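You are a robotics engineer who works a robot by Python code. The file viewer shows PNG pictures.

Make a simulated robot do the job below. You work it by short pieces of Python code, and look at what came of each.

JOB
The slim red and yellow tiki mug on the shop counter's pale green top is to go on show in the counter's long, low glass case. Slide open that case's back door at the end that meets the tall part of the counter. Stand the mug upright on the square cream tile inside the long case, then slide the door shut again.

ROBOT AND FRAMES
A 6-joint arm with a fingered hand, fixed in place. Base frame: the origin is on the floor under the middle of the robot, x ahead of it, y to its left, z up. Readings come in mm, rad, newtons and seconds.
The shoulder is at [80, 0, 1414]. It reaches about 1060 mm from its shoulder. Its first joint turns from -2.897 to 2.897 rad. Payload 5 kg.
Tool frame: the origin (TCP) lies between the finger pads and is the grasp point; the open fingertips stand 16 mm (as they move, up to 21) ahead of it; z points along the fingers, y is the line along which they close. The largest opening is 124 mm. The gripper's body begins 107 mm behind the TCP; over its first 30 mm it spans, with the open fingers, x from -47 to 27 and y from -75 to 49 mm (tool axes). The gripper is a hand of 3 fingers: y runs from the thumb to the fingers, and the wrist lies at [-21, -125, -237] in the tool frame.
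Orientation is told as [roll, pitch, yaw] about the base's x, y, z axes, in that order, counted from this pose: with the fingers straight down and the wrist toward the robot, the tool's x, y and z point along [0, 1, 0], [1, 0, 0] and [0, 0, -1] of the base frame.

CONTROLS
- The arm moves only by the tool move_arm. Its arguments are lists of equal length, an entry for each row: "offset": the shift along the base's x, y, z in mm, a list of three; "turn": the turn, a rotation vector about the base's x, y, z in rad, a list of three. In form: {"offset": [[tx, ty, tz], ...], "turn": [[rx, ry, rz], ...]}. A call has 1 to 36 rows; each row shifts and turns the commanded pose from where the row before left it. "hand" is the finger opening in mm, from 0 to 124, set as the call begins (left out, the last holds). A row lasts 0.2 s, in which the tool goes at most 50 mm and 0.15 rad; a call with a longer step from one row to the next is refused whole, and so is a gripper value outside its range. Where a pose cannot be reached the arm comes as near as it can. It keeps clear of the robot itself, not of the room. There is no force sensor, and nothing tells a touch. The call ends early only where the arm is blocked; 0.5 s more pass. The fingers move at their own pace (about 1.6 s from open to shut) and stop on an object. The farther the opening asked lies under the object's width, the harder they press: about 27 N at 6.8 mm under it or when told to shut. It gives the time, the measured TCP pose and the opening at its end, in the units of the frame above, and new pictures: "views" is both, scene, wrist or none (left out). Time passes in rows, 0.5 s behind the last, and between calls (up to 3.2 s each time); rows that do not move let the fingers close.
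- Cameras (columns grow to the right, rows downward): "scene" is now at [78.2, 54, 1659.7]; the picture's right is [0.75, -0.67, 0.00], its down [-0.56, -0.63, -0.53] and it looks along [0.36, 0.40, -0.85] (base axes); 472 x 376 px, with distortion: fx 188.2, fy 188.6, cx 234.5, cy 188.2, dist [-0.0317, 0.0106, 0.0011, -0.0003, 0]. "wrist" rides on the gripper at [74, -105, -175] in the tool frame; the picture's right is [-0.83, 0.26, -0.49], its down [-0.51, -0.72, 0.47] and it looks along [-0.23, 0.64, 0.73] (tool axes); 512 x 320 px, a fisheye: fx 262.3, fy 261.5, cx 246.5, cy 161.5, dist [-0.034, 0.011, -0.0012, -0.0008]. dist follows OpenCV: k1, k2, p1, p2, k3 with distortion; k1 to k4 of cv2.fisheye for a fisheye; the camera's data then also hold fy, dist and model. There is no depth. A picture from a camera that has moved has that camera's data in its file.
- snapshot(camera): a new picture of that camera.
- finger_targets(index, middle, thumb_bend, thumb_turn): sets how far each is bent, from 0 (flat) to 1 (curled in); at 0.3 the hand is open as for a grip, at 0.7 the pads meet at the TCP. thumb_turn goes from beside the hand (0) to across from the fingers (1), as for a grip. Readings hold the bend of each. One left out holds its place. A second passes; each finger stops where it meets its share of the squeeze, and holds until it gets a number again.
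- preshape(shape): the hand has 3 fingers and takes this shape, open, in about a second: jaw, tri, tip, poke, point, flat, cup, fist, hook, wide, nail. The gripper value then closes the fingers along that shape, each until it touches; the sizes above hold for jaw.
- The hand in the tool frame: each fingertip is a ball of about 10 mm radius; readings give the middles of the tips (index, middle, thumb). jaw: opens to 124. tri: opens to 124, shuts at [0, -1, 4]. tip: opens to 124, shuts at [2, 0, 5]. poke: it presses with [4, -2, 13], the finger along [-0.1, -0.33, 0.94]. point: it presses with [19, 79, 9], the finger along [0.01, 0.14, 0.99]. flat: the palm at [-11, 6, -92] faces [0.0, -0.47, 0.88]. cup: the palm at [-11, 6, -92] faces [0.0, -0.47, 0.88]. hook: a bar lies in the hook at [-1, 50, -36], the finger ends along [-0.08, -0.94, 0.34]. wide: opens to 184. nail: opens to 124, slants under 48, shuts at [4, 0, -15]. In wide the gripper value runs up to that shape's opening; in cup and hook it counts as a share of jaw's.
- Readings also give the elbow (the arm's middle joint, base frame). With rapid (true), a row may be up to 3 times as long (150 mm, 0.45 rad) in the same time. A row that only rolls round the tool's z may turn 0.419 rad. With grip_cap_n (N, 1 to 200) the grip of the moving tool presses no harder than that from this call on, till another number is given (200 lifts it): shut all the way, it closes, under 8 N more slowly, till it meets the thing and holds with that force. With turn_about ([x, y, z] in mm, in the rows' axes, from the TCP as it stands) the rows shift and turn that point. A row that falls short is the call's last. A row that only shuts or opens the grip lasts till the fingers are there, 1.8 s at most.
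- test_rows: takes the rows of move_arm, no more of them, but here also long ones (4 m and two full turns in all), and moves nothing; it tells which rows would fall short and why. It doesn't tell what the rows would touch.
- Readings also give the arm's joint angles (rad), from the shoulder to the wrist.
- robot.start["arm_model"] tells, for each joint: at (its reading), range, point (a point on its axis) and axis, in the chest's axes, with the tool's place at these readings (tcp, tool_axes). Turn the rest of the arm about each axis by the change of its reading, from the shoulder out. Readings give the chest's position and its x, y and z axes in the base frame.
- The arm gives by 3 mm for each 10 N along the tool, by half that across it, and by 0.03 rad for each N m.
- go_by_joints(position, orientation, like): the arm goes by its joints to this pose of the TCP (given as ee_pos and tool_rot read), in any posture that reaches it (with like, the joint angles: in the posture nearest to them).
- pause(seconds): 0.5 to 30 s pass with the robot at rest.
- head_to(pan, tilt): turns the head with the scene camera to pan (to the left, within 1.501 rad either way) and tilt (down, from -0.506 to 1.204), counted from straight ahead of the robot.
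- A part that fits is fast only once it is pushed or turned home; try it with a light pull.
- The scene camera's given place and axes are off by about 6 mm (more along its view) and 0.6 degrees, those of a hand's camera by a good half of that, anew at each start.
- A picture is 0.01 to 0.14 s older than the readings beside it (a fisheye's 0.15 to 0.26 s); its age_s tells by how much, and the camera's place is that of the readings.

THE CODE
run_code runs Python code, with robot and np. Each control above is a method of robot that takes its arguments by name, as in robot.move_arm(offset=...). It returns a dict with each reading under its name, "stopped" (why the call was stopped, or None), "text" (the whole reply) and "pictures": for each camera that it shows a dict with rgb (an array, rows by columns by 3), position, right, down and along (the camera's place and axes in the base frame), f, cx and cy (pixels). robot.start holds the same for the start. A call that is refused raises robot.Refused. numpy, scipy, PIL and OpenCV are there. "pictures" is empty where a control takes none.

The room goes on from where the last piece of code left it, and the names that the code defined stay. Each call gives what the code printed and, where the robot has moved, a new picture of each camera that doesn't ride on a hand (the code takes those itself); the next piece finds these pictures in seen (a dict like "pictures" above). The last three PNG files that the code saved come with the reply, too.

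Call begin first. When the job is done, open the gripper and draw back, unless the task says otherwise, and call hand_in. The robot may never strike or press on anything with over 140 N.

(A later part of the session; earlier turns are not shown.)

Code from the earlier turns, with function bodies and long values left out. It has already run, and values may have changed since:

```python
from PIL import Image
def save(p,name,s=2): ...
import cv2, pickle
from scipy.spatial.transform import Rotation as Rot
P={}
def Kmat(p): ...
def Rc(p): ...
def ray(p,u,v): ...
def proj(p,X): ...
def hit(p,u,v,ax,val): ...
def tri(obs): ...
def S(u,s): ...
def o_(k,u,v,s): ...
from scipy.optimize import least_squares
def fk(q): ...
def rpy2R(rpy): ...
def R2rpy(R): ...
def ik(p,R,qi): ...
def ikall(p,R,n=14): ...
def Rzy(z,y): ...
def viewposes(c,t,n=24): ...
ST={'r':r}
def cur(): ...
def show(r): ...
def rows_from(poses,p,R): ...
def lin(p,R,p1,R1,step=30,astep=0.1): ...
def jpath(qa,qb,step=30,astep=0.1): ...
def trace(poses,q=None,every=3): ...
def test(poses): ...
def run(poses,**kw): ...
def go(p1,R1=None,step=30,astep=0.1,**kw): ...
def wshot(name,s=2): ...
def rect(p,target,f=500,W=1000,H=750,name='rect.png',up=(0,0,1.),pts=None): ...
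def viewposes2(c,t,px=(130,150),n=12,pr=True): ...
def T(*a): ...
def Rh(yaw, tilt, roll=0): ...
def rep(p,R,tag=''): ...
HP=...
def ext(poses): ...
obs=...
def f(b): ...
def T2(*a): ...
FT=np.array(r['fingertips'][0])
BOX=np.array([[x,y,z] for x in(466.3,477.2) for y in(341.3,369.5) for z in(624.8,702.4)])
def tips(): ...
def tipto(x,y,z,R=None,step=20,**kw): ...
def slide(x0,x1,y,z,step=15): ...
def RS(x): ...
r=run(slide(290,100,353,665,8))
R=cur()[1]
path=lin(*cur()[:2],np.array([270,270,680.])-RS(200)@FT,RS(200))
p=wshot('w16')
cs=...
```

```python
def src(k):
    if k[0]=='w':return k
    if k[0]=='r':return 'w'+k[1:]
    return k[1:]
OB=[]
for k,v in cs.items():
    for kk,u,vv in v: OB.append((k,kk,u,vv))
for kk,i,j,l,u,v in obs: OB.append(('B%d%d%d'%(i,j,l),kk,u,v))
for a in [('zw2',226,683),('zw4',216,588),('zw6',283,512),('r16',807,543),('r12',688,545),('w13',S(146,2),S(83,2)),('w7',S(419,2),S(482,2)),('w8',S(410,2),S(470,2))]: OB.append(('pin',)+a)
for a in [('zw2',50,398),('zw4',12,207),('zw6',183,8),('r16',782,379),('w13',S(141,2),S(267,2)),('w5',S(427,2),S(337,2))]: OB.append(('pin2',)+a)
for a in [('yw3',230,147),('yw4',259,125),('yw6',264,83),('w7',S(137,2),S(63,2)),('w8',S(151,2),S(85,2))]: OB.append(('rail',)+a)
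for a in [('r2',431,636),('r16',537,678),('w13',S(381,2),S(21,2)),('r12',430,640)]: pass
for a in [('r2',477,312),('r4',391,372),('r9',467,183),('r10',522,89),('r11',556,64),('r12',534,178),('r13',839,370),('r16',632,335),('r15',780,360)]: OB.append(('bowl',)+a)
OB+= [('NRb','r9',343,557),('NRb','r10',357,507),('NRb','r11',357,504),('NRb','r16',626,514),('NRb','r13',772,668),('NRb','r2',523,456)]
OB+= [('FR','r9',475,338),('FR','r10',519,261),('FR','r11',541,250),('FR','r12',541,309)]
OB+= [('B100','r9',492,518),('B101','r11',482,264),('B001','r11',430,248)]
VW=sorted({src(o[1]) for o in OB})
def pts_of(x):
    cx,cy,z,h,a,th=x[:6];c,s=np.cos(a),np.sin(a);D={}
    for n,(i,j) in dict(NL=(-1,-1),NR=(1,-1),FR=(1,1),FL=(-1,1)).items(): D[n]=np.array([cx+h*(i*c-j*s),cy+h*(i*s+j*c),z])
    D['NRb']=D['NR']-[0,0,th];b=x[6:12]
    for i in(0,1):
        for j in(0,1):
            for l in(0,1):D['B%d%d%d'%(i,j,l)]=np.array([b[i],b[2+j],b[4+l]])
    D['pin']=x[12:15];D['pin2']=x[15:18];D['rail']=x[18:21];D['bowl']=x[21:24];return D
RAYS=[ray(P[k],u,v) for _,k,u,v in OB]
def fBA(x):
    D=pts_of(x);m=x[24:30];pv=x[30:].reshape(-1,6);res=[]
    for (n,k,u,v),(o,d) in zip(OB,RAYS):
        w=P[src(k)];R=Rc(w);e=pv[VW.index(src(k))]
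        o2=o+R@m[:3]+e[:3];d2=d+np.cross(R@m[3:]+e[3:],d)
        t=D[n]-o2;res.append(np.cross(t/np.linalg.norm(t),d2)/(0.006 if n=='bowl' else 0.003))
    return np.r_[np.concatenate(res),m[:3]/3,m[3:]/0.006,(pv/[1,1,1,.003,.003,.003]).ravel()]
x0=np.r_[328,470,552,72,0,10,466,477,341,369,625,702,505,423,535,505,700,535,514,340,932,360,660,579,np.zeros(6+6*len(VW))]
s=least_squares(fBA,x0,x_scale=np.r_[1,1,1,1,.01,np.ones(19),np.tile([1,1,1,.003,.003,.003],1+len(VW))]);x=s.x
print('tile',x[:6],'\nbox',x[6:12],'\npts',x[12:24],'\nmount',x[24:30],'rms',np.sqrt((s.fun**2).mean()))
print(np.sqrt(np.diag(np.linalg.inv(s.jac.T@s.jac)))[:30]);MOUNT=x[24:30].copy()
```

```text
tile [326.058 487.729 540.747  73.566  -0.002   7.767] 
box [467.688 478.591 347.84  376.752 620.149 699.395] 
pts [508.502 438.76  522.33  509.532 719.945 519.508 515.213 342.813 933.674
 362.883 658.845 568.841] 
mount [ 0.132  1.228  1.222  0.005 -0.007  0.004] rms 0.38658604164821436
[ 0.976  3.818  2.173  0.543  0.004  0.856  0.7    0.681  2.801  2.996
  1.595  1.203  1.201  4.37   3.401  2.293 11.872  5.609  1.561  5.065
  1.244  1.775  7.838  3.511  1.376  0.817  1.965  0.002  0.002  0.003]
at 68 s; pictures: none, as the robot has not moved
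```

```python
WK=['w%d'%i for i in range(1,17)]
mask=np.full((320,512),255,np.uint8)
cv2.fillPoly(mask,[np.array([[238,135],[255,108],[305,84],[345,84],[400,105],[478,150],[512,140],[512,320],[200,320],[203,285],[235,255],[236,200],[236,160]],np.int32)],0)
cv2.rectangle(mask,(0,0),(511,319),0,8)
sift=cv2.SIFT_create(contrastThreshold=0.02)
FE={}
def feats(k,a=(0,1,-0.35)):
    p=P[k];t=p['position']+np.array(a)*500
    v=rect(p,t,f=420,W=1200,H=1000,name=None)
    pm=dict(p);pm['rgb']=np.where(p['rgb'].max(2)<6,0,mask).astype(np.uint8);m=rect(pm,t,f=420,W=1200,H=1000,name=None)['rgb']
    m=cv2.erode((m>250).astype(np.uint8)*255,np.ones((11,11),np.uint8))
    kp,de=sift.detectAndCompute(cv2.cvtColor(v['rgb'],cv2.COLOR_RGB2GRAY),m)
    uv=np.array([q.pt for q in kp]);D=np.c_[(uv[:,0]-600)/420,(uv[:,1]-500)/420,np.ones(len(uv))]@Rc(v).T
    FE[k]=(D/np.linalg.norm(D,axis=1,keepdims=True),de)
for k in WK: feats(k)
bf=cv2.BFMatcher();MM=[]
for i,a in enumerate(WK):
    for j,b in enumerate(WK):
        if j<=i: continue
        ms=[m for m,n in bf.knnMatch(FE[a][1],FE[b][1],k=2) if m.distance<0.68*n.distance]
        if len(ms)<5: continue
        da=FE[a][0][[m.queryIdx for m in ms]];db=FE[b][0][[m.trainIdx for m in ms]]
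        t=P[b]['position']-P[a]['position'];t/=np.linalg.norm(t)
        n=np.cross(t,da);e=(n*db).sum(1)/np.linalg.norm(n,axis=1);ok=np.abs(e)<0.04
        idx=np.where(ok)[0][:60]
        if len(idx)>=5: MM.append((i,j,da[idx],db[idx]))
print(len(MM),sum(len(m[2]) for m in MM))
VW=WK
def fE(x):
    m=x[24:30];pv=x[30:].reshape(-1,6);res=[]
    O=[P[k]['position']+Rc(P[k])@m[:3]+pv[i,:3] for i,k in enumerate(WK)];W=[Rc(P[k])@m[3:]+pv[i,3:] for i,k in enumerate(WK)]
    for i,j,da,db in MM:
        a=da+np.cross(W[i],da);b=db+np.cross(W[j],db);t=O[j]-O[i];t=t/np.linalg.norm(t)
        n=np.cross(t,a);n2=np.cross(t,b);e=(n*b).sum(1)/np.sqrt((n**2).sum(1)+(n2**2).sum(1))/0.002
        res.append(np.sign(e)*np.sqrt(np.log1p(e**2)))
    return np.r_[fBA(x),np.concatenate(res)*0.6]
x0=np.r_[x[:30],np.zeros(6*len(VW))]
s=least_squares(fE,x0,x_scale=np.r_[1,1,1,1,.01,np.ones(19),np.tile([1,1,1,.003,.003,.003],1+len(VW))],max_nfev=25);x=s.x
print('tile',x[:6],'\nbox',x[6:12],'\npts',x[12:24],'\nmount',x[24:27],x[27:30]*1000,'rms',np.sqrt((s.fun**2).mean()))
print(np.sqrt(np.diag(np.linalg.inv(s.jac.T@s.jac)))[:30]);MOUNT=x[24:30].copy();print(x[30:].reshape(-1,6)*[1,1,1,1000,1000,1000])
```

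```text
106 2986
tile [325.18  489.544 539.941  73.927  -0.001   7.688] 
box [467.691 478.655 348.796 377.945 619.527 698.797] 
pts [508.248 440.173 521.334 508.993 721.692 518.898 515.626 342.644 933.264
 362.291 661.94  568.371] 
mount [0.237 0.588 1.506] [ 2.255 -8.032  5.135] rms 0.4281370696288079
[0.783 2.595 1.543 0.39  0.003 0.826 0.609 0.584 2.018 2.186 1.261 0.946
 1.034 3.465 2.907 1.94  9.629 4.68  1.227 3.684 0.978 1.717 6.792 3.118
 0.887 0.4   1.353 0.001 0.001 0.002]
[[-0.022  0.212  0.194  1.451  0.759 -0.369]
 [-0.201 -0.211 -0.31  -1.347  0.961  0.756]
 [ 0.28   0.204  0.569 -0.683 -0.582 -0.096]
 [ 0.417  0.305  0.504 -1.093  0.917 -1.123]
 [-0.12  -0.018 -0.799  1.165  1.102  0.801]
 [ 0.178  0.342 -0.467 -0.224  0.753 -1.416]
 [-0.382  0.727 -0.046 -0.415  0.662 -0.113]
 [ 0.308  0.171 -0.052  1.774  0.316 -0.202]
 [ 0.105  0.261  0.319 -0.284 -0.73  -1.911]
 [-0.17  -0.509 -0.482 -0.406 -0.226  0.205]
 [ 0.01  -0.8   -0.144  0.745 -1.571 -0.144]
 [-0.02   0.006 -0.037  0.485 -0.573 -0.306]
 [-0.37   0.382  0.811  2.576 -1.305  2.94 ]
 [ 0.371 -0.304 -0.578 -1.663 -1.293 -1.547]
 [-0.518 -0.231 -0.086  0.122  1.509  0.024]
 [ 0.135 -0.539  0.604  0.303 -0.489  1.516]]
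at 68 s; pictures: none, as the robot has not moved
```

```python
def corr(p):
    if p.get('corr'):return p
    q=dict(p);R=Rc(p);R2=R@Rot.from_rotvec(MOUNT[3:]).as_matrix()
    q.update(position=p['position']+R@MOUNT[:3],right=R2[:,0],down=R2[:,1],along=R2[:,2],corr=True);return q
def wshot(name,s=2,sv=True):
    robot.pause(seconds=0.5)
    r=robot.snapshot(camera='wrist');P[name]=corr(r['pictures']['wrist'])
    if sv:save(P[name],name+'.png',s)
    return P[name]
P['w0']=corr(P['w0'])
TILE=x[:3].copy();BOX=np.array([[a,b,c] for a in x[6:8] for b in x[8:10] for c in x[10:12]])
go([400,200,780],Rh(100,15,70))
r=show(robot.preshape(shape='jaw'));r=show(robot.pause(seconds=1));print(r['fingertips'])
for yaw in(45,60,75): rep([636,418,1160],Rh(yaw,25),yaw)
for yaw in(100,110,120): rep([325,489,645],Rh(yaw,25),yaw)
```

```text
t 70.5 pos [399.1, 199.3, 780.2] rpy [0.905, 1.133, -0.443] gap 160.1 q [0.033, -0.276, 0.0, 1.803, 0.716, -1.464, 1.098] stopped None
t 71.4 pos [399.4, 199.1, 779.7] rpy [0.906, 1.137, -0.444] gap 114.4 q [0.035, -0.274, 0.0, 1.801, 0.717, -1.464, 1.098] stopped None
t 72.5 pos [399.4, 199.1, 779.8] rpy [0.906, 1.137, -0.444] gap 119.2 q [0.035, -0.274, 0.0, 1.801, 0.717, -1.464, 1.098] stopped None
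[[7.5, 70.1, 3.9], [-15.9, 72.1, 4.5], [-0.3, -72.1, 2.3]]
45 q [-0.84  0.3   0.    1.98 -0.74 -1.27  1.87] el [ 188.  121. 1029.] wr [ 389.  348. 1241.] cam [ 469.  401. 1300.]
60 q [-0.71  0.25  0.    2.06 -0.37 -1.13  1.58] el [ 189.   93. 1022.] wr [ 416.  286. 1241.] cam [ 479.  359. 1300.]
75 q [-0.55  0.26  0.    2.05  0.06 -1.08  1.25] el [ 204.   76. 1022.] wr [ 457.  234. 1241.] cam [ 500.  320. 1300.]
100 q [-0.99  0.01  0.    0.84 -0.15  0.38  1.42] el [104.  37. 999.] wr [241. 247. 726.] cam [243. 343. 785.]
100 q [ 2.15 -0.8   0.    0.84 -0.06 -1.27 -1.85] el [ 227.  226. 1095.] wr [241. 247. 726.] cam [243. 343. 785.]
110 q [-0.86  0.06  0.    0.78  2.35 -0.5  -1.25] el [ 123.   49. 1001.] wr [284. 236. 726.] cam [270. 331. 785.]
110 q [-0.86  0.06  0.    0.78 -0.79  0.5   1.89] el [ 123.   49. 1001.] wr [284. 236. 726.] cam [270. 331. 785.]
110 q [ 2.28 -0.79  0.    0.78 -0.37 -1.21 -1.84] el [ 255.  202. 1094.] wr [284. 236. 726.] cam [270. 331. 785.]
120 q [-0.75  0.15  0.    0.65  2.02 -0.68 -1.08] el [ 155.   70. 1009.] wr [329. 232. 726.] cam [298. 324. 785.]
120 q [ 2.39 -0.77  0.    0.66 -0.68 -1.14 -1.77] el [ 270.  177. 1087.] wr [329. 232. 726.] cam [298. 324. 785.]
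120 q [-0.75  0.15  0.    0.65 -1.12  0.68  2.06] el [ 155.   70. 1009.] wr [329. 232. 726.] cam [298. 324. 785.]
at 72 s; pictures: scene
```

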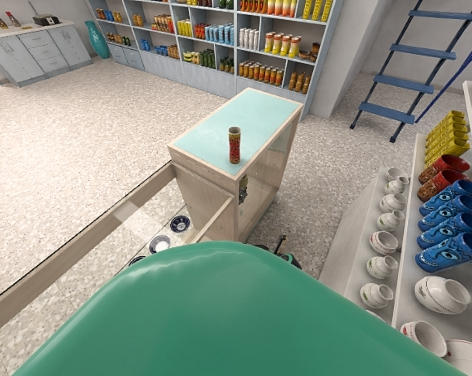

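```python
def chain(wps,step=30,astep=0.1):
    p,R,_=cur();out=[]
    for a,b in wps:
        out+=lin(p,R,a,b,step,astep);p,R=np.array(a,float),b
    return out
path=chain([([560,200,830],Rh(85,25)),([640,200,1180],Rh(75,25)),([620,270,1180],Rh(75,25))],35,0.12)
trace(path);ext(path);test(path)
```

```text
0 tcp [415. 199. 785.] cam [454.  71. 958.] wr [373.  -8. 951.] el [   7.    2. 1003.] q [ 0.03 -0.27  0.    1.81  0.72 -1.39  1.02] e 0.0
3 tcp [464. 199. 800.] cam [448.  77. 980.] wr [378.  -7. 950.] el [  12.    1. 1002.] q [ 0.02 -0.26  0.    1.8   0.78 -1.17  0.74] e 0.0
6 tcp [512. 200. 815.] cam [442.  80. 984.] wr [391.  -8. 935.] el [  27.    1. 1000.] q [ 0.03 -0.22  0.    1.73  0.93 -0.97  0.37] e 0.0
9 tcp [560. 200. 830.] cam [443.  80. 970.] wr [416. -12. 911.] el [ 56.   1. 997.] q [ 0.04 -0.15  0.    1.6   1.22 -0.83 -0.13] e 0.0
12 tcp [582. 200. 925.] cam [ 459.   86. 1066.] wr [ 428.   -5. 1006.] el [ 58.   0. 997.] q [ 0.02 -0.15  0.    1.85  0.99 -0.89  0.22] e 0.0
15 tcp [ 604.  200. 1021.] cam [ 476.   92. 1161.] wr [ 440.    2. 1102.] el [ 85.  -0. 996.] q [-0.01 -0.08  0.    2.05  0.79 -1.    0.53] e 0.0
18 tcp [ 625.  200. 1116.] cam [ 493.   98. 1257.] wr [ 453.   10. 1197.] el [ 139.    1. 1001.] q [-0.03  0.05  0.    2.19  0.64 -1.17  0.78] e 0.0
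21 tcp [ 633.  223. 1180.] cam [ 497.  126. 1320.] wr [ 455.   39. 1261.] el [ 184.   11. 1010.] q [-0.1   0.16  0.    2.27  0.5  -1.28  0.96] e 0.0
23 tcp [ 620.  270. 1180.] cam [ 484.  172. 1320.] wr [ 441.   86. 1261.] el [ 178.   23. 1009.] q [-0.23  0.15  0.    2.28  0.38 -1.25  1.04] e 0.0
hand extent [341.  50. 687.] [ 735.  317. 1343.]
every row is in reach
fingertips at the last pose, as now bent (base frame): [[691.0, 258.0, 1186.0], [690.0, 249.0, 1164.0], [552.0, 290.0, 1179.0]]
at 72 s; pictures: scene
```

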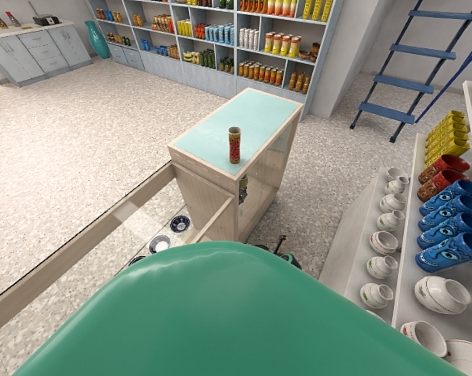

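```python
run(path[:21]);wshot('m1',sv=False)
run(path[21:]);wshot('m2')
go([660,290,1130],Rh(70,20));wshot('m3',sv=False)
go([580,300,1130],Rh(55,15));wshot('m4',sv=False)
ims=[]
for k in ('m1','m2','m3','m4'):
    P['z'+k]=rect(P[k],[636,418,1135],f=900,W=350,H=700,name=None);ims.append(P['z'+k]['rgb'])
Image.fromarray(np.hstack(ims)).save('z.png')
```

```text
t 77.0 pos [641.5, 201.3, 1181.3] rpy [1.134, -0.004, -0.262] gap 119.2 q [-0.045, 0.171, 0.0, 2.253, 0.553, -1.299, 0.918] stopped None
t 78.6 pos [620.3, 268.8, 1180.3] rpy [1.134, -0.006, -0.264] gap 119.2 q [-0.234, 0.145, 0.0, 2.281, 0.375, -1.243, 1.035] stopped None
t 80.1 pos [658.0, 288.8, 1128.6] rpy [1.223, 0.007, -0.344] gap 119.2 q [-0.29, 0.099, 0.0, 2.105, 0.314, -0.948, 1.101] stopped None
t 81.6 pos [582.1, 300.3, 1131.0] rpy [1.308, 0.003, -0.617] gap 119.2 q [-0.599, -0.108, 0.0, 2.285, -0.398, -0.864, 1.744] stopped None
at 82 s; pictures: scene, m2.png, z.png
```

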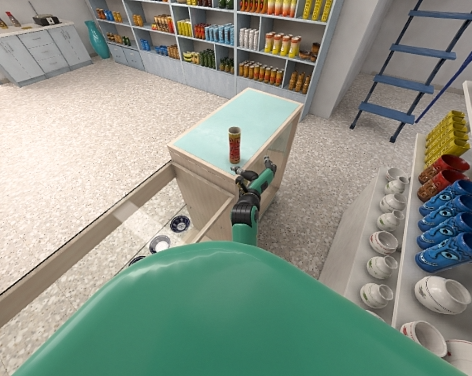

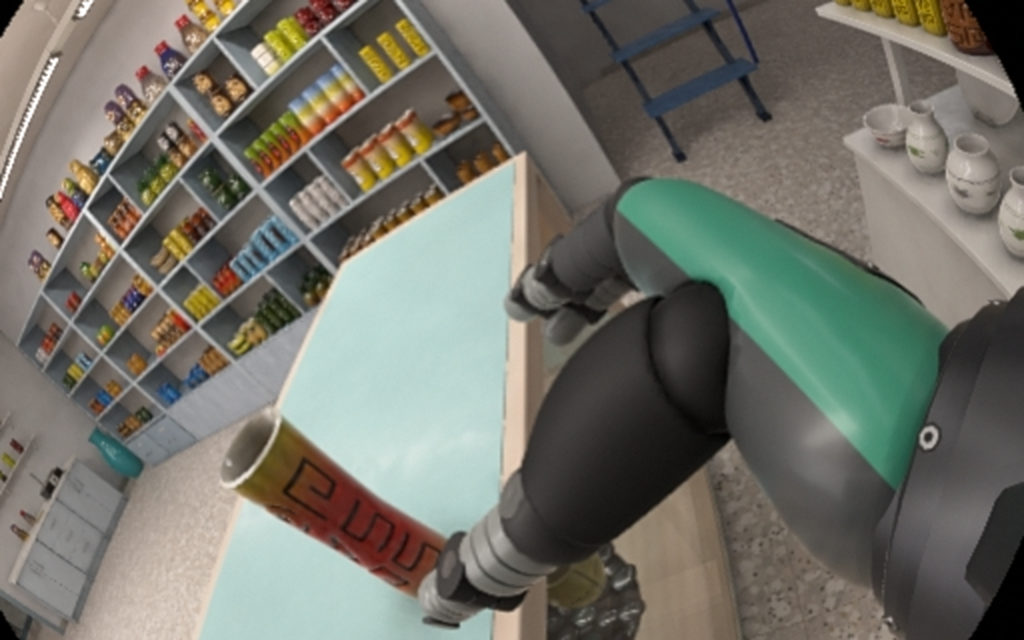

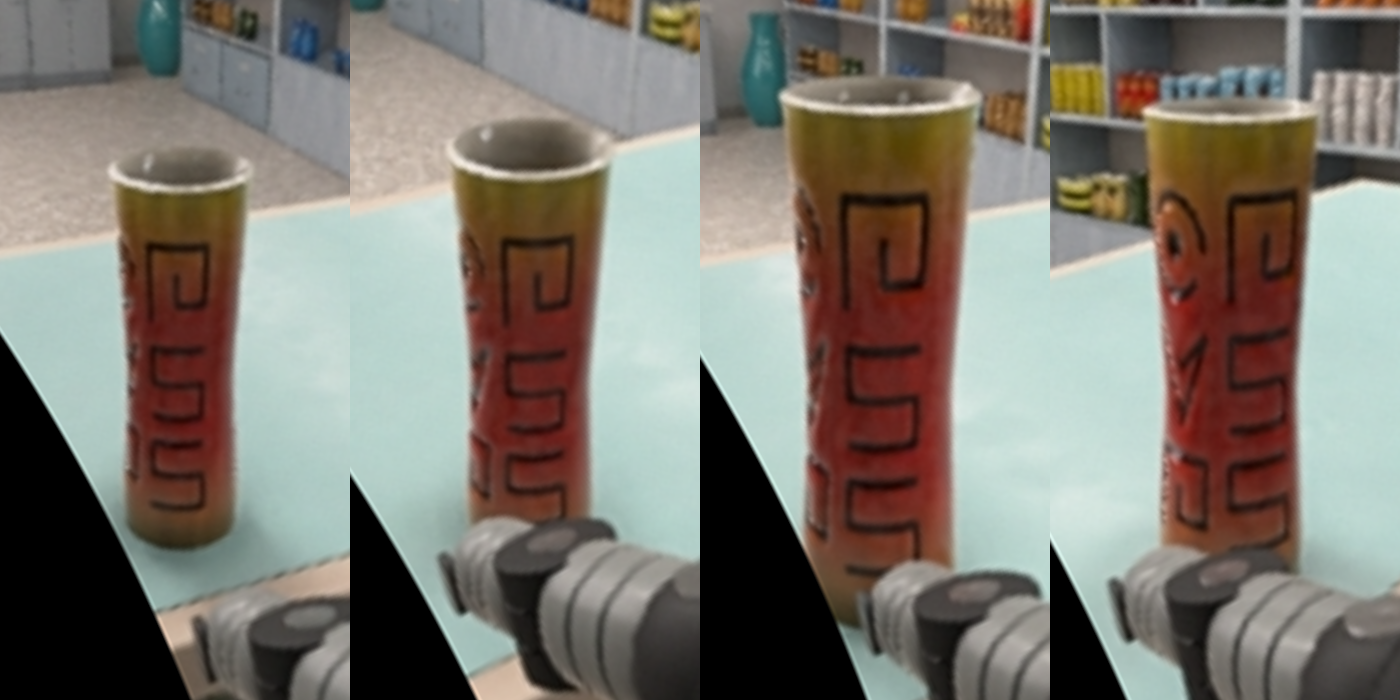

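```python
top,e=T(('zm1',181,168),('zm2',181,147),('zm3',180,94),('zm4',180,108),('w0',S(143,2),S(378,2)));print(top,e)
def circ(c,r,n=40): return np.array(c)+r*np.c_[np.cos(np.linspace(0,2*np.pi,n)),np.sin(np.linspace(0,2*np.pi,n)),np.zeros(n)]
def width(k,u0,u1,v):
    o,d=ray(P[k],(u0+u1)/2,v);t=((top[:2]-o[:2])@d[:2])/(d[:2]@d[:2]);X=o+t*d
    return X.round(1),round(t*np.linalg.norm(ray(P[k],u0,v)[1]-ray(P[k],u1,v)[1]),1)
for a in [('zm1',109,253,168),('zm1',123,238,320),('zm1',128,233,400),('zm1',126,236,522),('zm3',81,280,94),('zm3',106,253,350),('zm4',93,268,108),('zm4',112,250,330)]: print(a,width(*a))
print('green far corner',T(('w0',S(503,2),S(85,2)),('m2',S(515,2),S(161,2))))
ims=[]
pts=np.vstack([circ(top,28),circ([top[0],top[1],1050],25)])
for k in ('w0','m1'):
    rect(P[k],[636,418,1135],f=1200,W=500,H=700,name='t.png',pts=pts,up=(0,0,1.));ims.append(np.array(Image.open('t.png')))
Image.fromarray(np.hstack(ims)).save('z.png')
```

```text
[ 636.8  415.8 1215.3] [0.8 0.2 1.3 1.1 0.5]
('zm1', 109, 253, 168) (array([ 637.5,  415.5, 1215.8]), np.float64(55.2))
('zm1', 123, 238, 320) (array([ 637.5,  415.5, 1150.3]), np.float64(48.2))
('zm1', 128, 233, 400) (array([ 637.6,  415.5, 1110.8]), np.float64(46.2))
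('zm1', 126, 236, 522) (array([ 638. ,  415.3, 1042.4]), np.float64(52.4))
('zm3', 81, 280, 94) (array([ 636.6,  415.9, 1214. ]), np.float64(54.7))
('zm3', 106, 253, 350) (array([ 636.5,  416. , 1135.7]), np.float64(45.9))
('zm4', 93, 268, 108) (array([ 636.5,  416.2, 1216.1]), np.float64(54.2))
('zm4', 112, 250, 330) (array([ 636.7,  415.9, 1142.6]), np.float64(46.9))
green far corner (array([1312.6,  361.6, 1046.7]), array([1.9, 1.9]))
at 82 s; pictures: t.png, z.png
```

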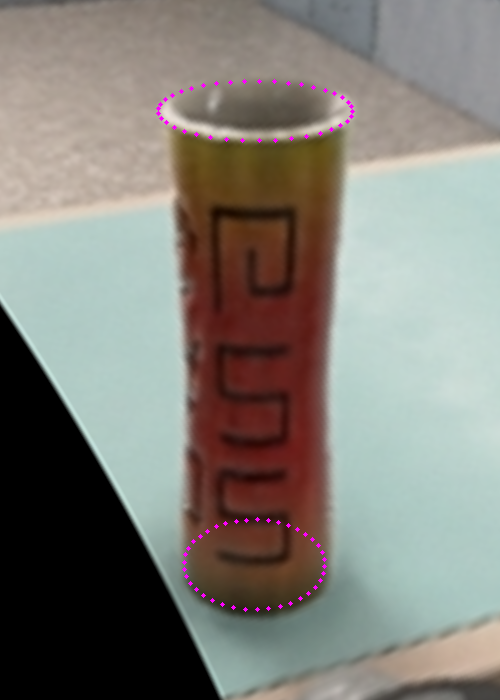

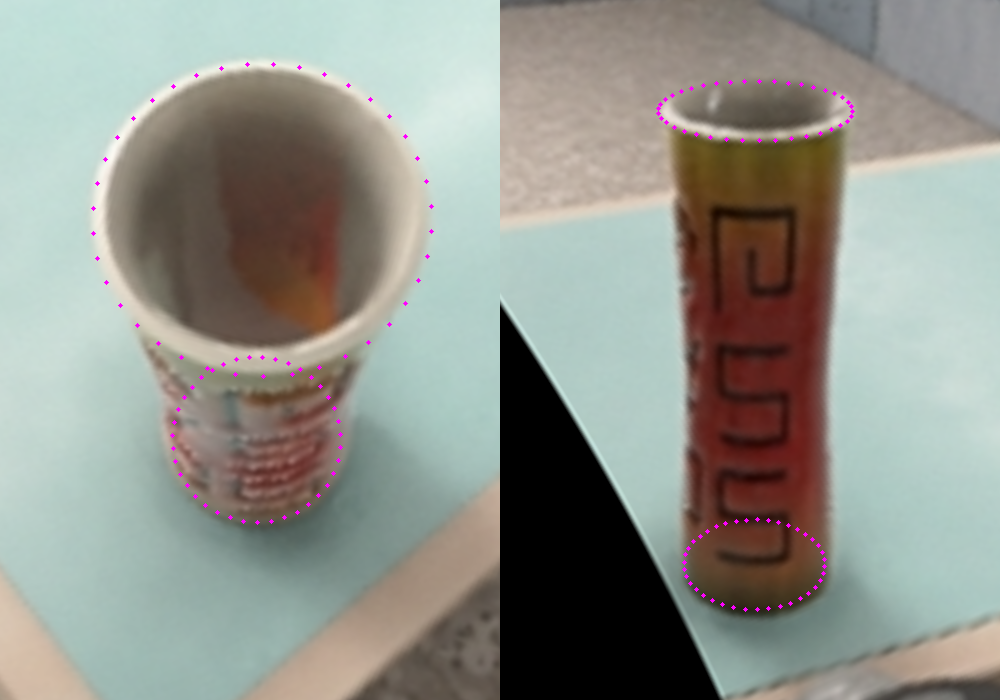

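```python
MUG=np.array([637,416,1047.]);RG=Rh(65,25);HD=np.array([np.cos(np.radians(65)),np.sin(np.radians(65)),0])
G=MUG+[0,0,110]-4*HD
go(G-110*HD,RG)
r=show(robot.move_arm(offset=[[0,0,0]],turn=[[0,0,0]],hand=48));r=show(robot.pause(seconds=0.5));print(r['fingertips'],r['bend'])
print((np.array(r['fingertips'])@RG.T)@np.array([HD,RG[:,1],[0,0,1]]).T)
wshot('m5')
r=show(robot.move_arm(offset=[[0,0,0]],turn=[[0,0,0]],hand=110));print(r['fingertips'])
```

```text
t 83.1 pos [586.7, 313.8, 1157.0] rpy [1.136, -0.004, -0.434] gap 119.2 q [-0.492, 0.04, 0.0, 2.332, -0.051, -1.143, 1.332] stopped None
t 85.0 pos [586.8, 313.6, 1156.9] rpy [1.136, -0.004, -0.435] gap 46.7 q [-0.494, 0.038, 0.0, 2.332, -0.052, -1.141, 1.333] stopped None
t 85.5 pos [586.8, 313.6, 1156.9] rpy [1.136, -0.004, -0.435] gap 47.2 q [-0.494, 0.038, 0.0, 2.332, -0.052, -1.141, 1.333] stopped None
[[7.3, 32.7, 5.3], [-15.1, 33.0, 5.1], [0.1, -35.0, 3.5]] [0.55, 0.55, 0.55, 1.0]
[[  7.889  32.7     4.376]
 [ -1.759  33.    -15.841]
 [  3.214 -35.     -1.389]]
t 87.2 pos [586.8, 313.6, 1156.9] rpy [1.136, -0.004, -0.435] gap 111.1 q [-0.494, 0.038, 0.0, 2.332, -0.052, -1.141, 1.333] stopped None
[[7.9, 65.3, 5.4], [-15.3, 65.1, 5.0], [-0.4, -65.9, 3.8]]
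at 87 s; pictures: scene, m5.png
```

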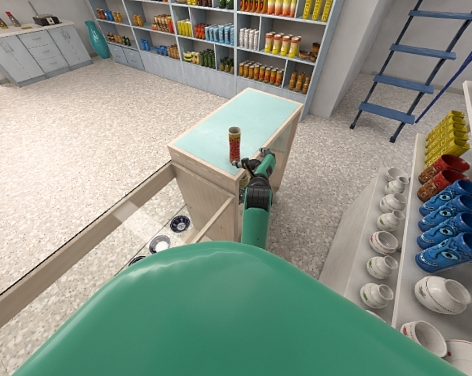

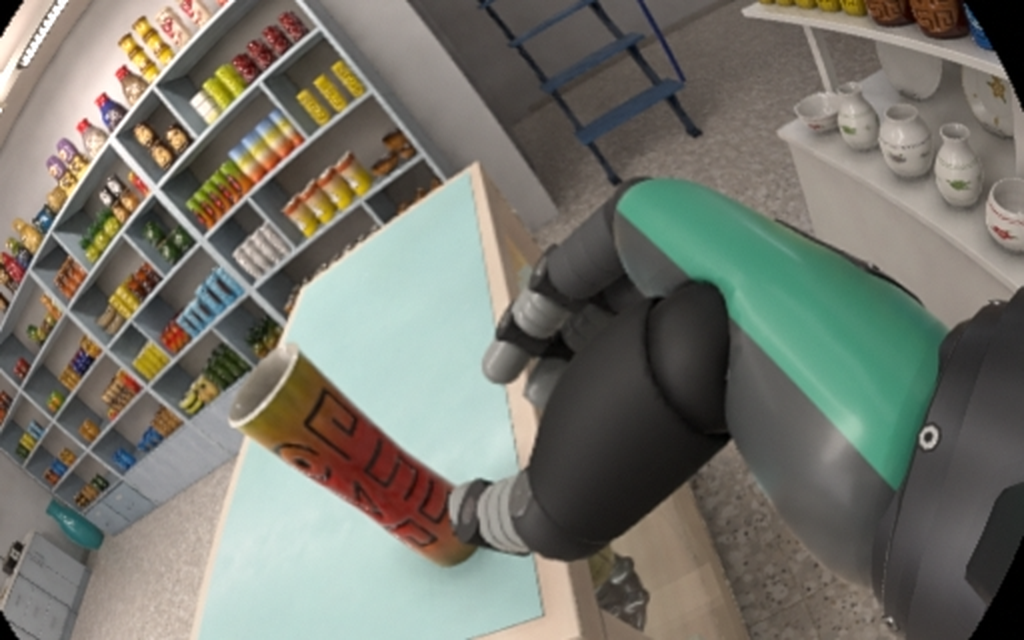

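```python
G=MUG+[0,0,110]-1*HD
go(G-30*HD,RG,step=20);go(G,RG,step=10)
print(fk(cur()[2])[0],G)
p=wshot('m6')
P['rm6']=rect(p,MUG+[0,0,110],f=700,name='z.png',pts=np.vstack([circ(top,27.5),circ(MUG,26),tips()]))
```

```text
t 88.7 pos [625.0, 386.9, 1154.8] rpy [1.136, -0.004, -0.434] gap 111.1 q [-0.611, 0.188, 0.0, 2.135, -0.178, -1.103, 1.433] stopped None
t 89.8 pos [635.4, 414.8, 1159.2] rpy [1.128, 0.0, -0.434] gap 111.1 q [-0.649, 0.248, 0.0, 2.066, -0.218, -1.108, 1.464] stopped None
[ 636.627  415.147 1158.425] [ 636.577  415.094 1157.   ]
at 90 s; pictures: scene, m6.png, z.png
```

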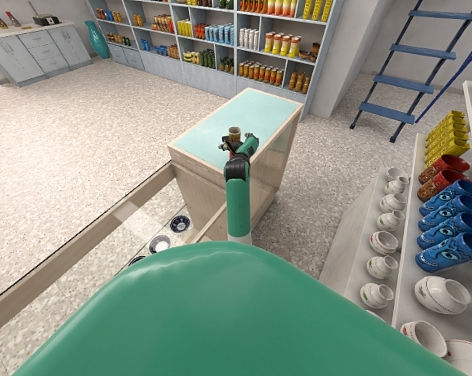

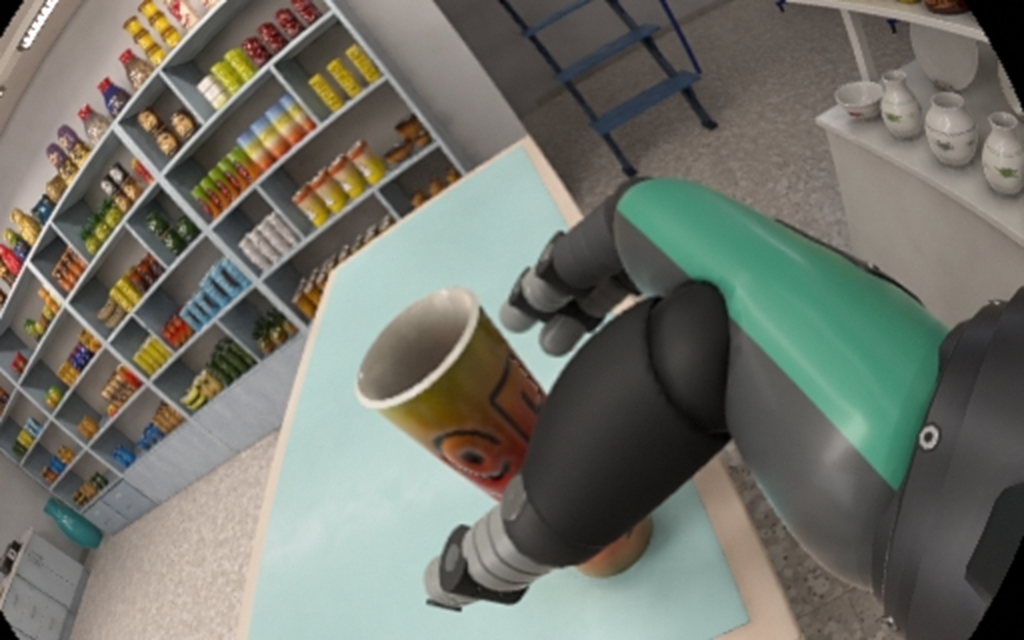

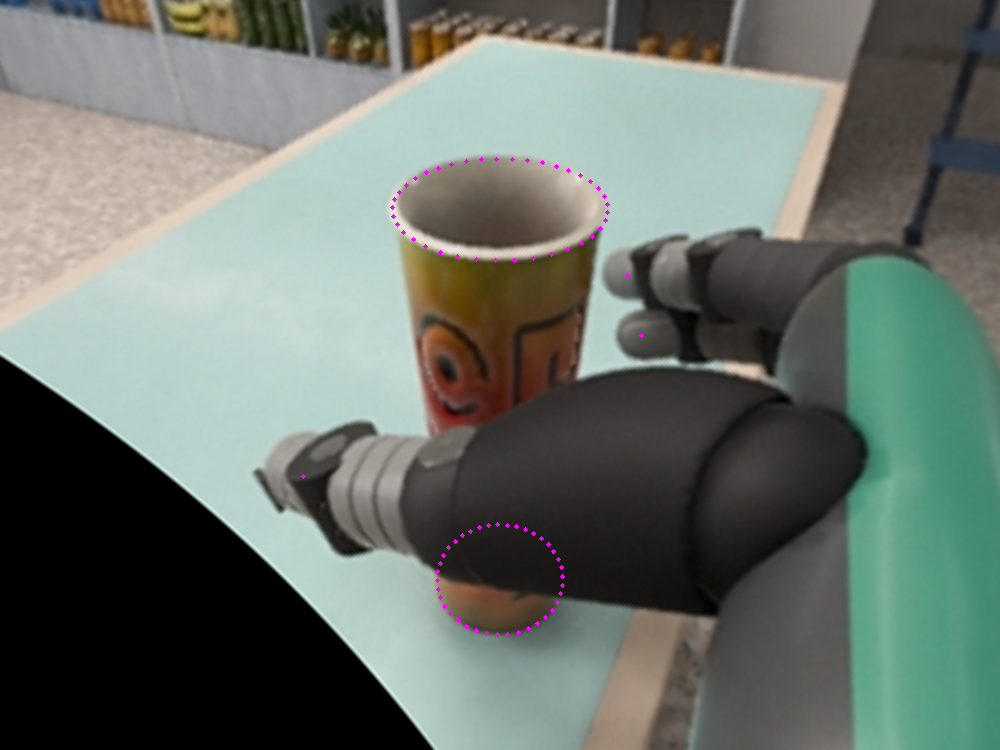

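```python
Z=dict(offset=[[0,0,0]],turn=[[0,0,0]])
r=show(robot.move_arm(hand=62,**Z))
r=show(robot.move_arm(hand=0,grip_cap_n=6,**Z));r=show(robot.pause(seconds=1));print(r['fingertips'],r['bend'])
r=show(robot.move_arm(hand=0,grip_cap_n=22,**Z));r=show(robot.pause(seconds=1));print(r['fingertips'],r['bend'])
p=wshot('m7');GP=cur()
P['rm7']=rect(p,MUG+[0,0,110],f=700,name='z.png',pts=np.vstack([circ(top,27.5),circ(MUG,26),tips()]))
```

```text
t 92.0 pos [635.3, 414.7, 1159.0] rpy [1.128, 0.0, -0.434] gap 61.2 q [-0.649, 0.246, 0.0, 2.068, -0.218, -1.108, 1.464] stopped None
t 93.3 pos [635.3, 414.9, 1158.9] rpy [1.128, 0.002, -0.434] gap 51.2 q [-0.649, 0.246, 0.0, 2.066, -0.218, -1.108, 1.464] stopped None
t 94.3 pos [635.3, 414.8, 1159.0] rpy [1.128, 0.0, -0.434] gap 50.5 q [-0.649, 0.248, 0.0, 2.066, -0.218, -1.11, 1.464] stopped None
[[8.9, 34.3, 4.9], [-14.2, 34.8, 4.7], [0.2, -36.3, 2.9]] [0.55, 0.54, 0.53, 1.0]
t 95.0 pos [635.4, 414.8, 1159.1] rpy [1.128, 0.0, -0.434] gap 48.5 q [-0.649, 0.248, 0.0, 2.066, -0.218, -1.108, 1.463] stopped None
t 96.0 pos [635.3, 414.7, 1159.0] rpy [1.128, 0.0, -0.434] gap 47.1 q [-0.649, 0.248, 0.0, 2.066, -0.216, -1.108, 1.463] stopped None
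[[8.7, 31.9, 5.0], [-15.8, 34.2, 4.7], [0.0, -36.1, 3.4]] [0.55, 0.55, 0.55, 1.0]
at 96 s; pictures: scene, m7.png, z.png
```

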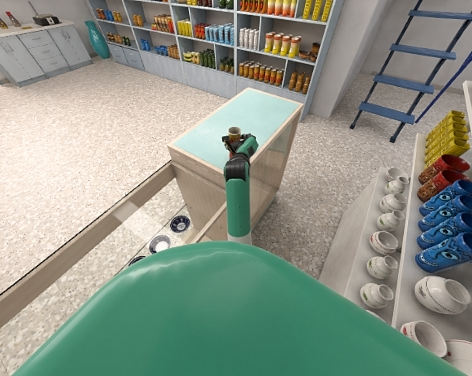

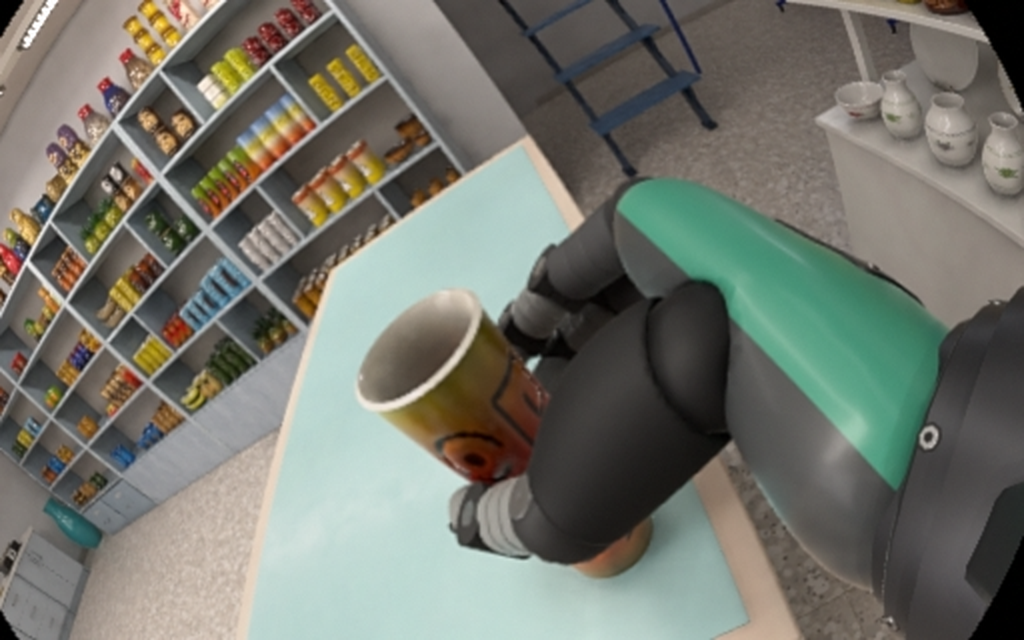

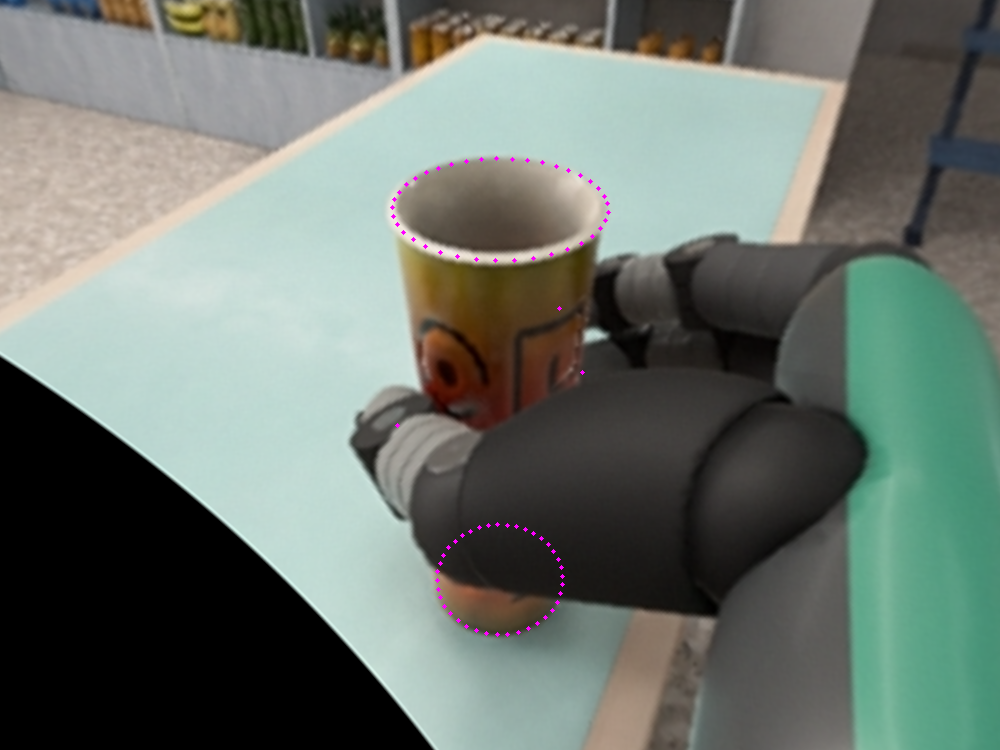

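```python
MT=(np.vstack([circ(top,27.5),circ(MUG,26)])-GP[0])@GP[1]   # mug rings in tool frame
MB=(MUG-GP[0])@GP[1];MU=GP[1].T@[0,0,1.]
print(MB,MU)
def mugview(name):
    p=wshot(name,sv=False);a,b,_=cur()
    P['r'+name]=rect(p,a,f=700,name=name+'.png',pts=a+MT@b.T);print('mug base',a+b@MB,'axis',b@MU,ST['r']['fingertips'])
r=show(robot.move_arm(offset=[[0,0,3],[0,0,5],[0,0,8],[0,0,9]],turn=[[0,0,0]]*4));robot.pause(seconds=1.5)
mugview('m8')
```

```text
[-100.387    0.996   49.7  ] [ 0.904 -0.    -0.428]
t 97.6 pos [636.2, 415.6, 1182.0] rpy [1.128, 0.002, -0.434] gap 47.2 q [-0.651, 0.284, 0.0, 2.094, -0.213, -1.173, 1.45] stopped None
mug base [ 637.697  416.994 1069.998] axis [ 0.002 -0.001  1.   ] [[8.7, 31.9, 5.0], [-15.8, 34.2, 4.7], [0.0, -36.1, 3.4]]
at 100 s; pictures: scene, m8.png
```

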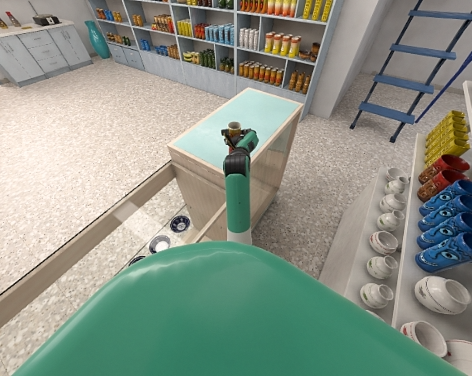

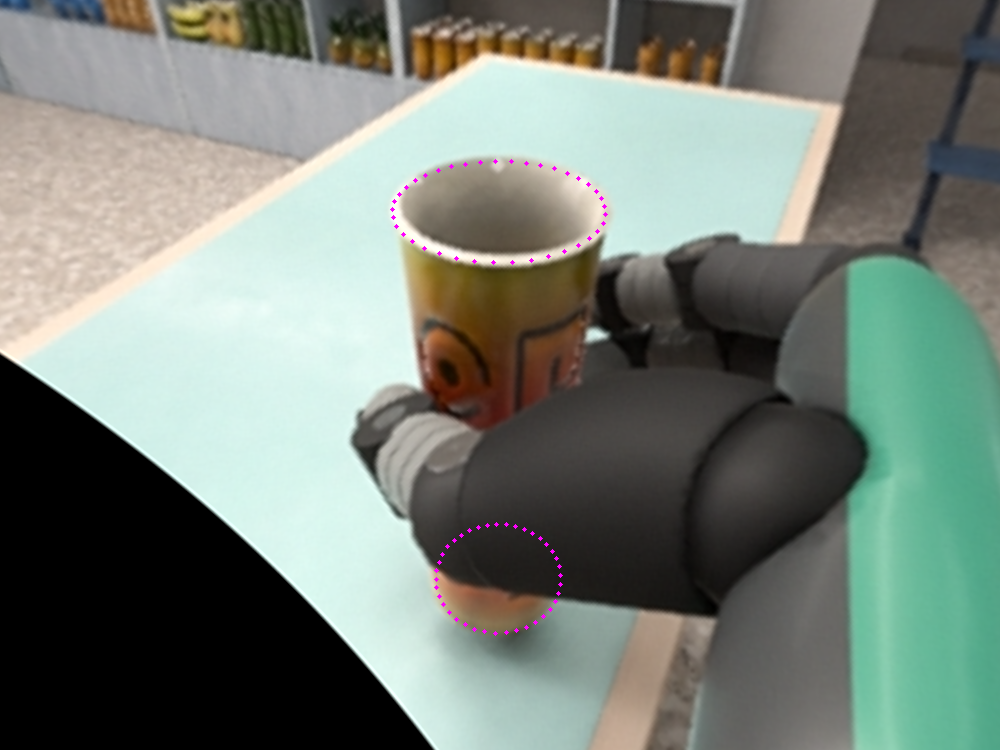

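```python
def RM(yaw): return Rot.from_rotvec([0,0,np.radians(yaw-65)]).as_matrix()@GP[1]
wp1=[([610,330,1190],RM(68)),([590,220,1190],RM(78)),([540,210,880],RM(95)),([450,230,700],RM(112)),([385,290,685],RM(115))]
wp2=[([325,489,682],RM(115)),([325,489,648],RM(115))]
path=chain(wp1+wp2,30,0.08);trace(path);test(path)
path1=chain(wp1,22,0.06);ext(path1[12:])
A=np.vstack([a+np.vstack([HP,MT])@b.T for a,b in path if a[2]<1100]);A=A[A[:,1]>330];print('beyond y=330',A.min(0),A.max(0))
```

```text
0 tcp [ 627.  387. 1185.] cam [ 478.  312. 1326.] wr [ 423.  233. 1267.] el [ 195.   78. 1020.] q [-0.6   0.24  0.    2.16 -0.14 -1.19  1.39] e 0.0
3 tcp [ 605.  302. 1190.] cam [ 462.  216. 1331.] wr [ 413.  133. 1272.] el [ 172.   37. 1008.] q [-0.38  0.14  0.    2.33  0.16 -1.26  1.19] e 0.0
6 tcp [ 590.  220. 1190.] cam [ 460.  116. 1331.] wr [ 422.   27. 1272.] el [ 166.    7. 1005.] q [-0.08  0.11  0.    2.37  0.56 -1.36  0.94] e 0.0
9 tcp [ 576.  217. 1105.] cam [ 455.  103. 1247.] wr [ 424.   11. 1188.] el [107.   1. 997.] q [-0.03 -0.03  0.    2.25  0.72 -1.2   0.7 ] e 0.0
12 tcp [ 563.  215. 1021.] cam [ 451.   91. 1162.] wr [ 428.   -3. 1103.] el [ 74.  -0. 996.] q [ 0.01 -0.11  0.    2.08  0.9  -1.11  0.42] e 0.0
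15 tcp [549. 212. 936.] cam [ 448.   79. 1078.] wr [ 432.  -16. 1019.] el [ 63.   1. 997.] q [ 0.05 -0.14  0.    1.87  1.06 -1.07  0.13] e 0.0
18 tcp [527. 213. 854.] cam [439.  71. 996.] wr [433. -25. 937.] el [ 69.   1. 997.] q [ 0.07 -0.12  0.    1.64  1.2  -1.09 -0.15] e 0.0
21 tcp [489. 221. 777.] cam [419.  70. 918.] wr [425. -27. 860.] el [ 82.  -0. 996.] q [ 0.08 -0.09  0.    1.39  1.3  -1.15 -0.43] e 0.0
24 tcp [450. 230. 700.] cam [400.  71. 841.] wr [419. -24. 782.] el [119.  -3. 998.] q [ 0.07 -0.    0.    1.06  1.37 -1.2  -0.71] e 0.0
27 tcp [385. 290. 685.] cam [344. 128. 826.] wr [367.  35. 767.] el [ 78.  -0. 996.] q [-0.12 -0.1   0.    1.11  1.45 -1.08 -0.74] e 0.0
30 tcp [359. 375. 684.] cam [318. 214. 825.] wr [341. 120. 766.] el [ 78.  -1. 996.] q [-0.43 -0.1   0.    1.11  1.61 -0.81 -0.73] e 0.0
33 tcp [334. 461. 682.] cam [292. 299. 824.] wr [316. 205. 765.] el [ 98.  16. 997.] q [-0.72 -0.04  0.    1.04  1.82 -0.58 -0.8 ] e 0.0
36 tcp [325. 489. 648.] cam [284. 327. 789.] wr [307. 234. 731.] el [ 133.   54. 1003.] q [-0.8   0.09  0.    0.76  2.12 -0.57 -1.1 ] e 0.0
every row is in reach
fingertips at the last pose, as now bent (base frame): [[350.0, 511.0, 655.0], [357.0, 502.0, 632.0], [291.0, 477.0, 648.0]]
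hand extent [298.  61. 645.] [ 678.  353. 1312.]
beyond y=330 [238.46  330.203 536.   ] [478.74  551.946 845.826]
at 100 s; pictures: scene
```

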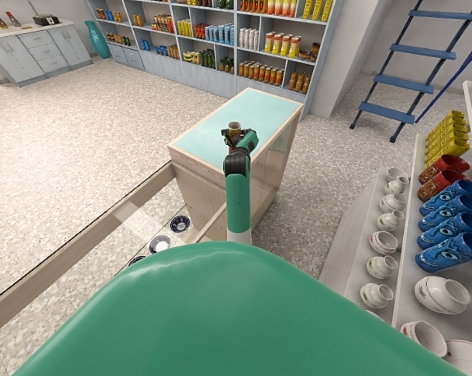

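```python
run(chain(wp1[:2],18,0.06));run(chain(wp1[2:],20,0.06))
mugview('m9');save(P['m9'],'w.png')
```

```text
t 102.3 pos [589.0, 220.6, 1191.3] rpy [1.137, 0.003, -0.207] gap 47.2 q [-0.075, 0.11, 0.0, 2.372, 0.574, -1.356, 0.939] stopped None
t 109.2 pos [383.8, 288.8, 682.8] rpy [1.119, 0.004, 0.437] gap 47.2 q [-0.122, -0.105, 0.0, 1.117, 1.442, -1.066, -0.737] stopped None
mug base [383.921 289.835 570.784] axis [-0.    0.01  1.  ] [[8.7, 31.9, 5.0], [-15.8, 34.2, 4.7], [0.0, -36.1, 3.4]]
at 110 s; pictures: scene, m9.png, w.png
```

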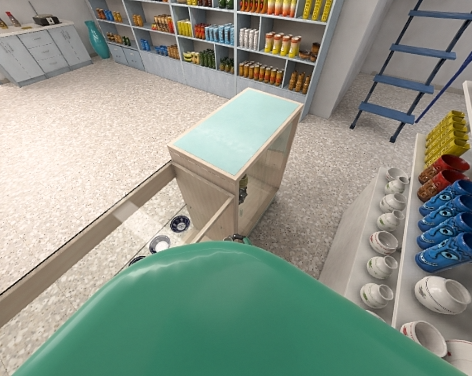

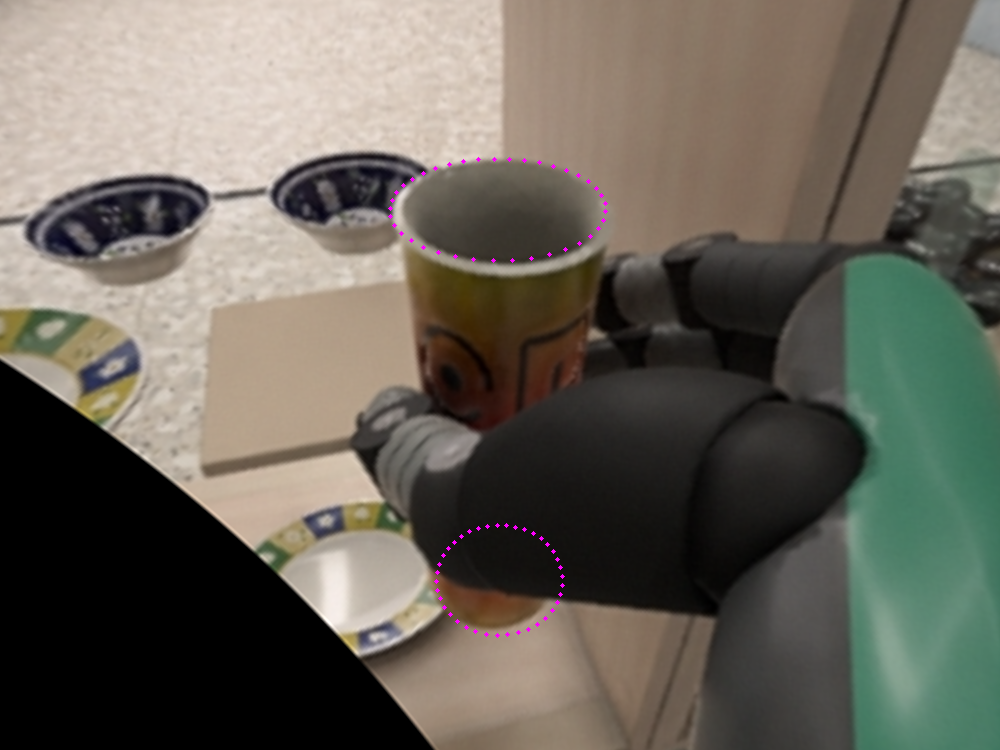

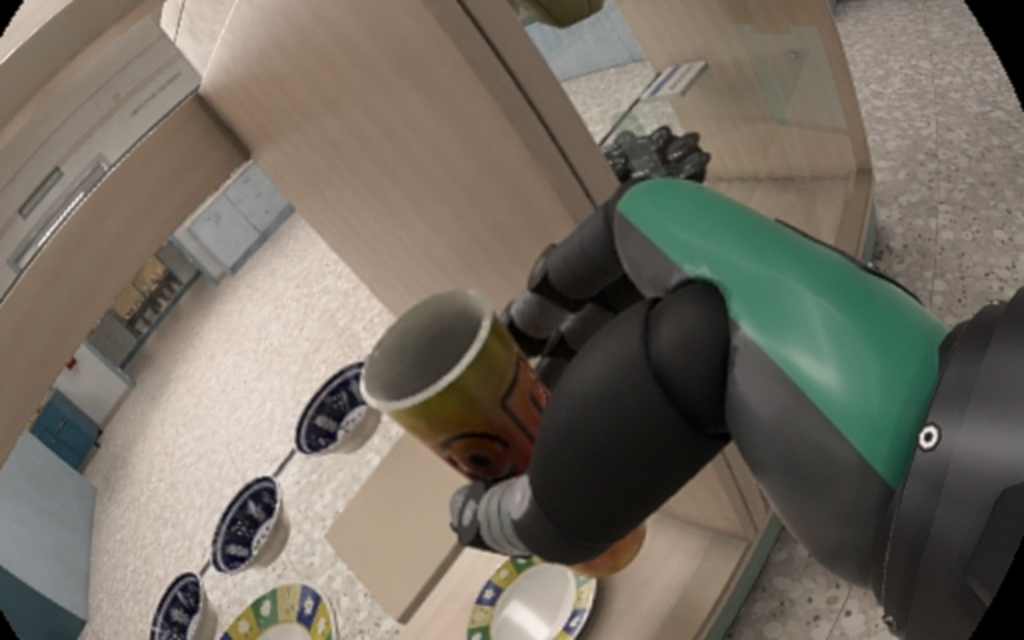

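```python
robot.pause(seconds=3);mugview('m10')
def crop(k,n='z.png'):
    return P[k]['rgb'][130:660,340:660]
def gridim(im,x0,y0,s=2):
    im=cv2.resize(im,None,fx=s,fy=s,interpolation=cv2.INTER_CUBIC)
    return im
Image.fromarray(np.hstack([gridim(crop(k),340,130,1.5) for k in('rm7','rm9','rm10')])).save('z.png')
```

```text
mug base [383.921 289.835 570.784] axis [-0.    0.01  1.  ] [[8.7, 31.9, 5.0], [-15.8, 34.2, 4.7], [0.0, -36.1, 3.4]]
at 113 s; pictures: scene, m10.png, z.png
```

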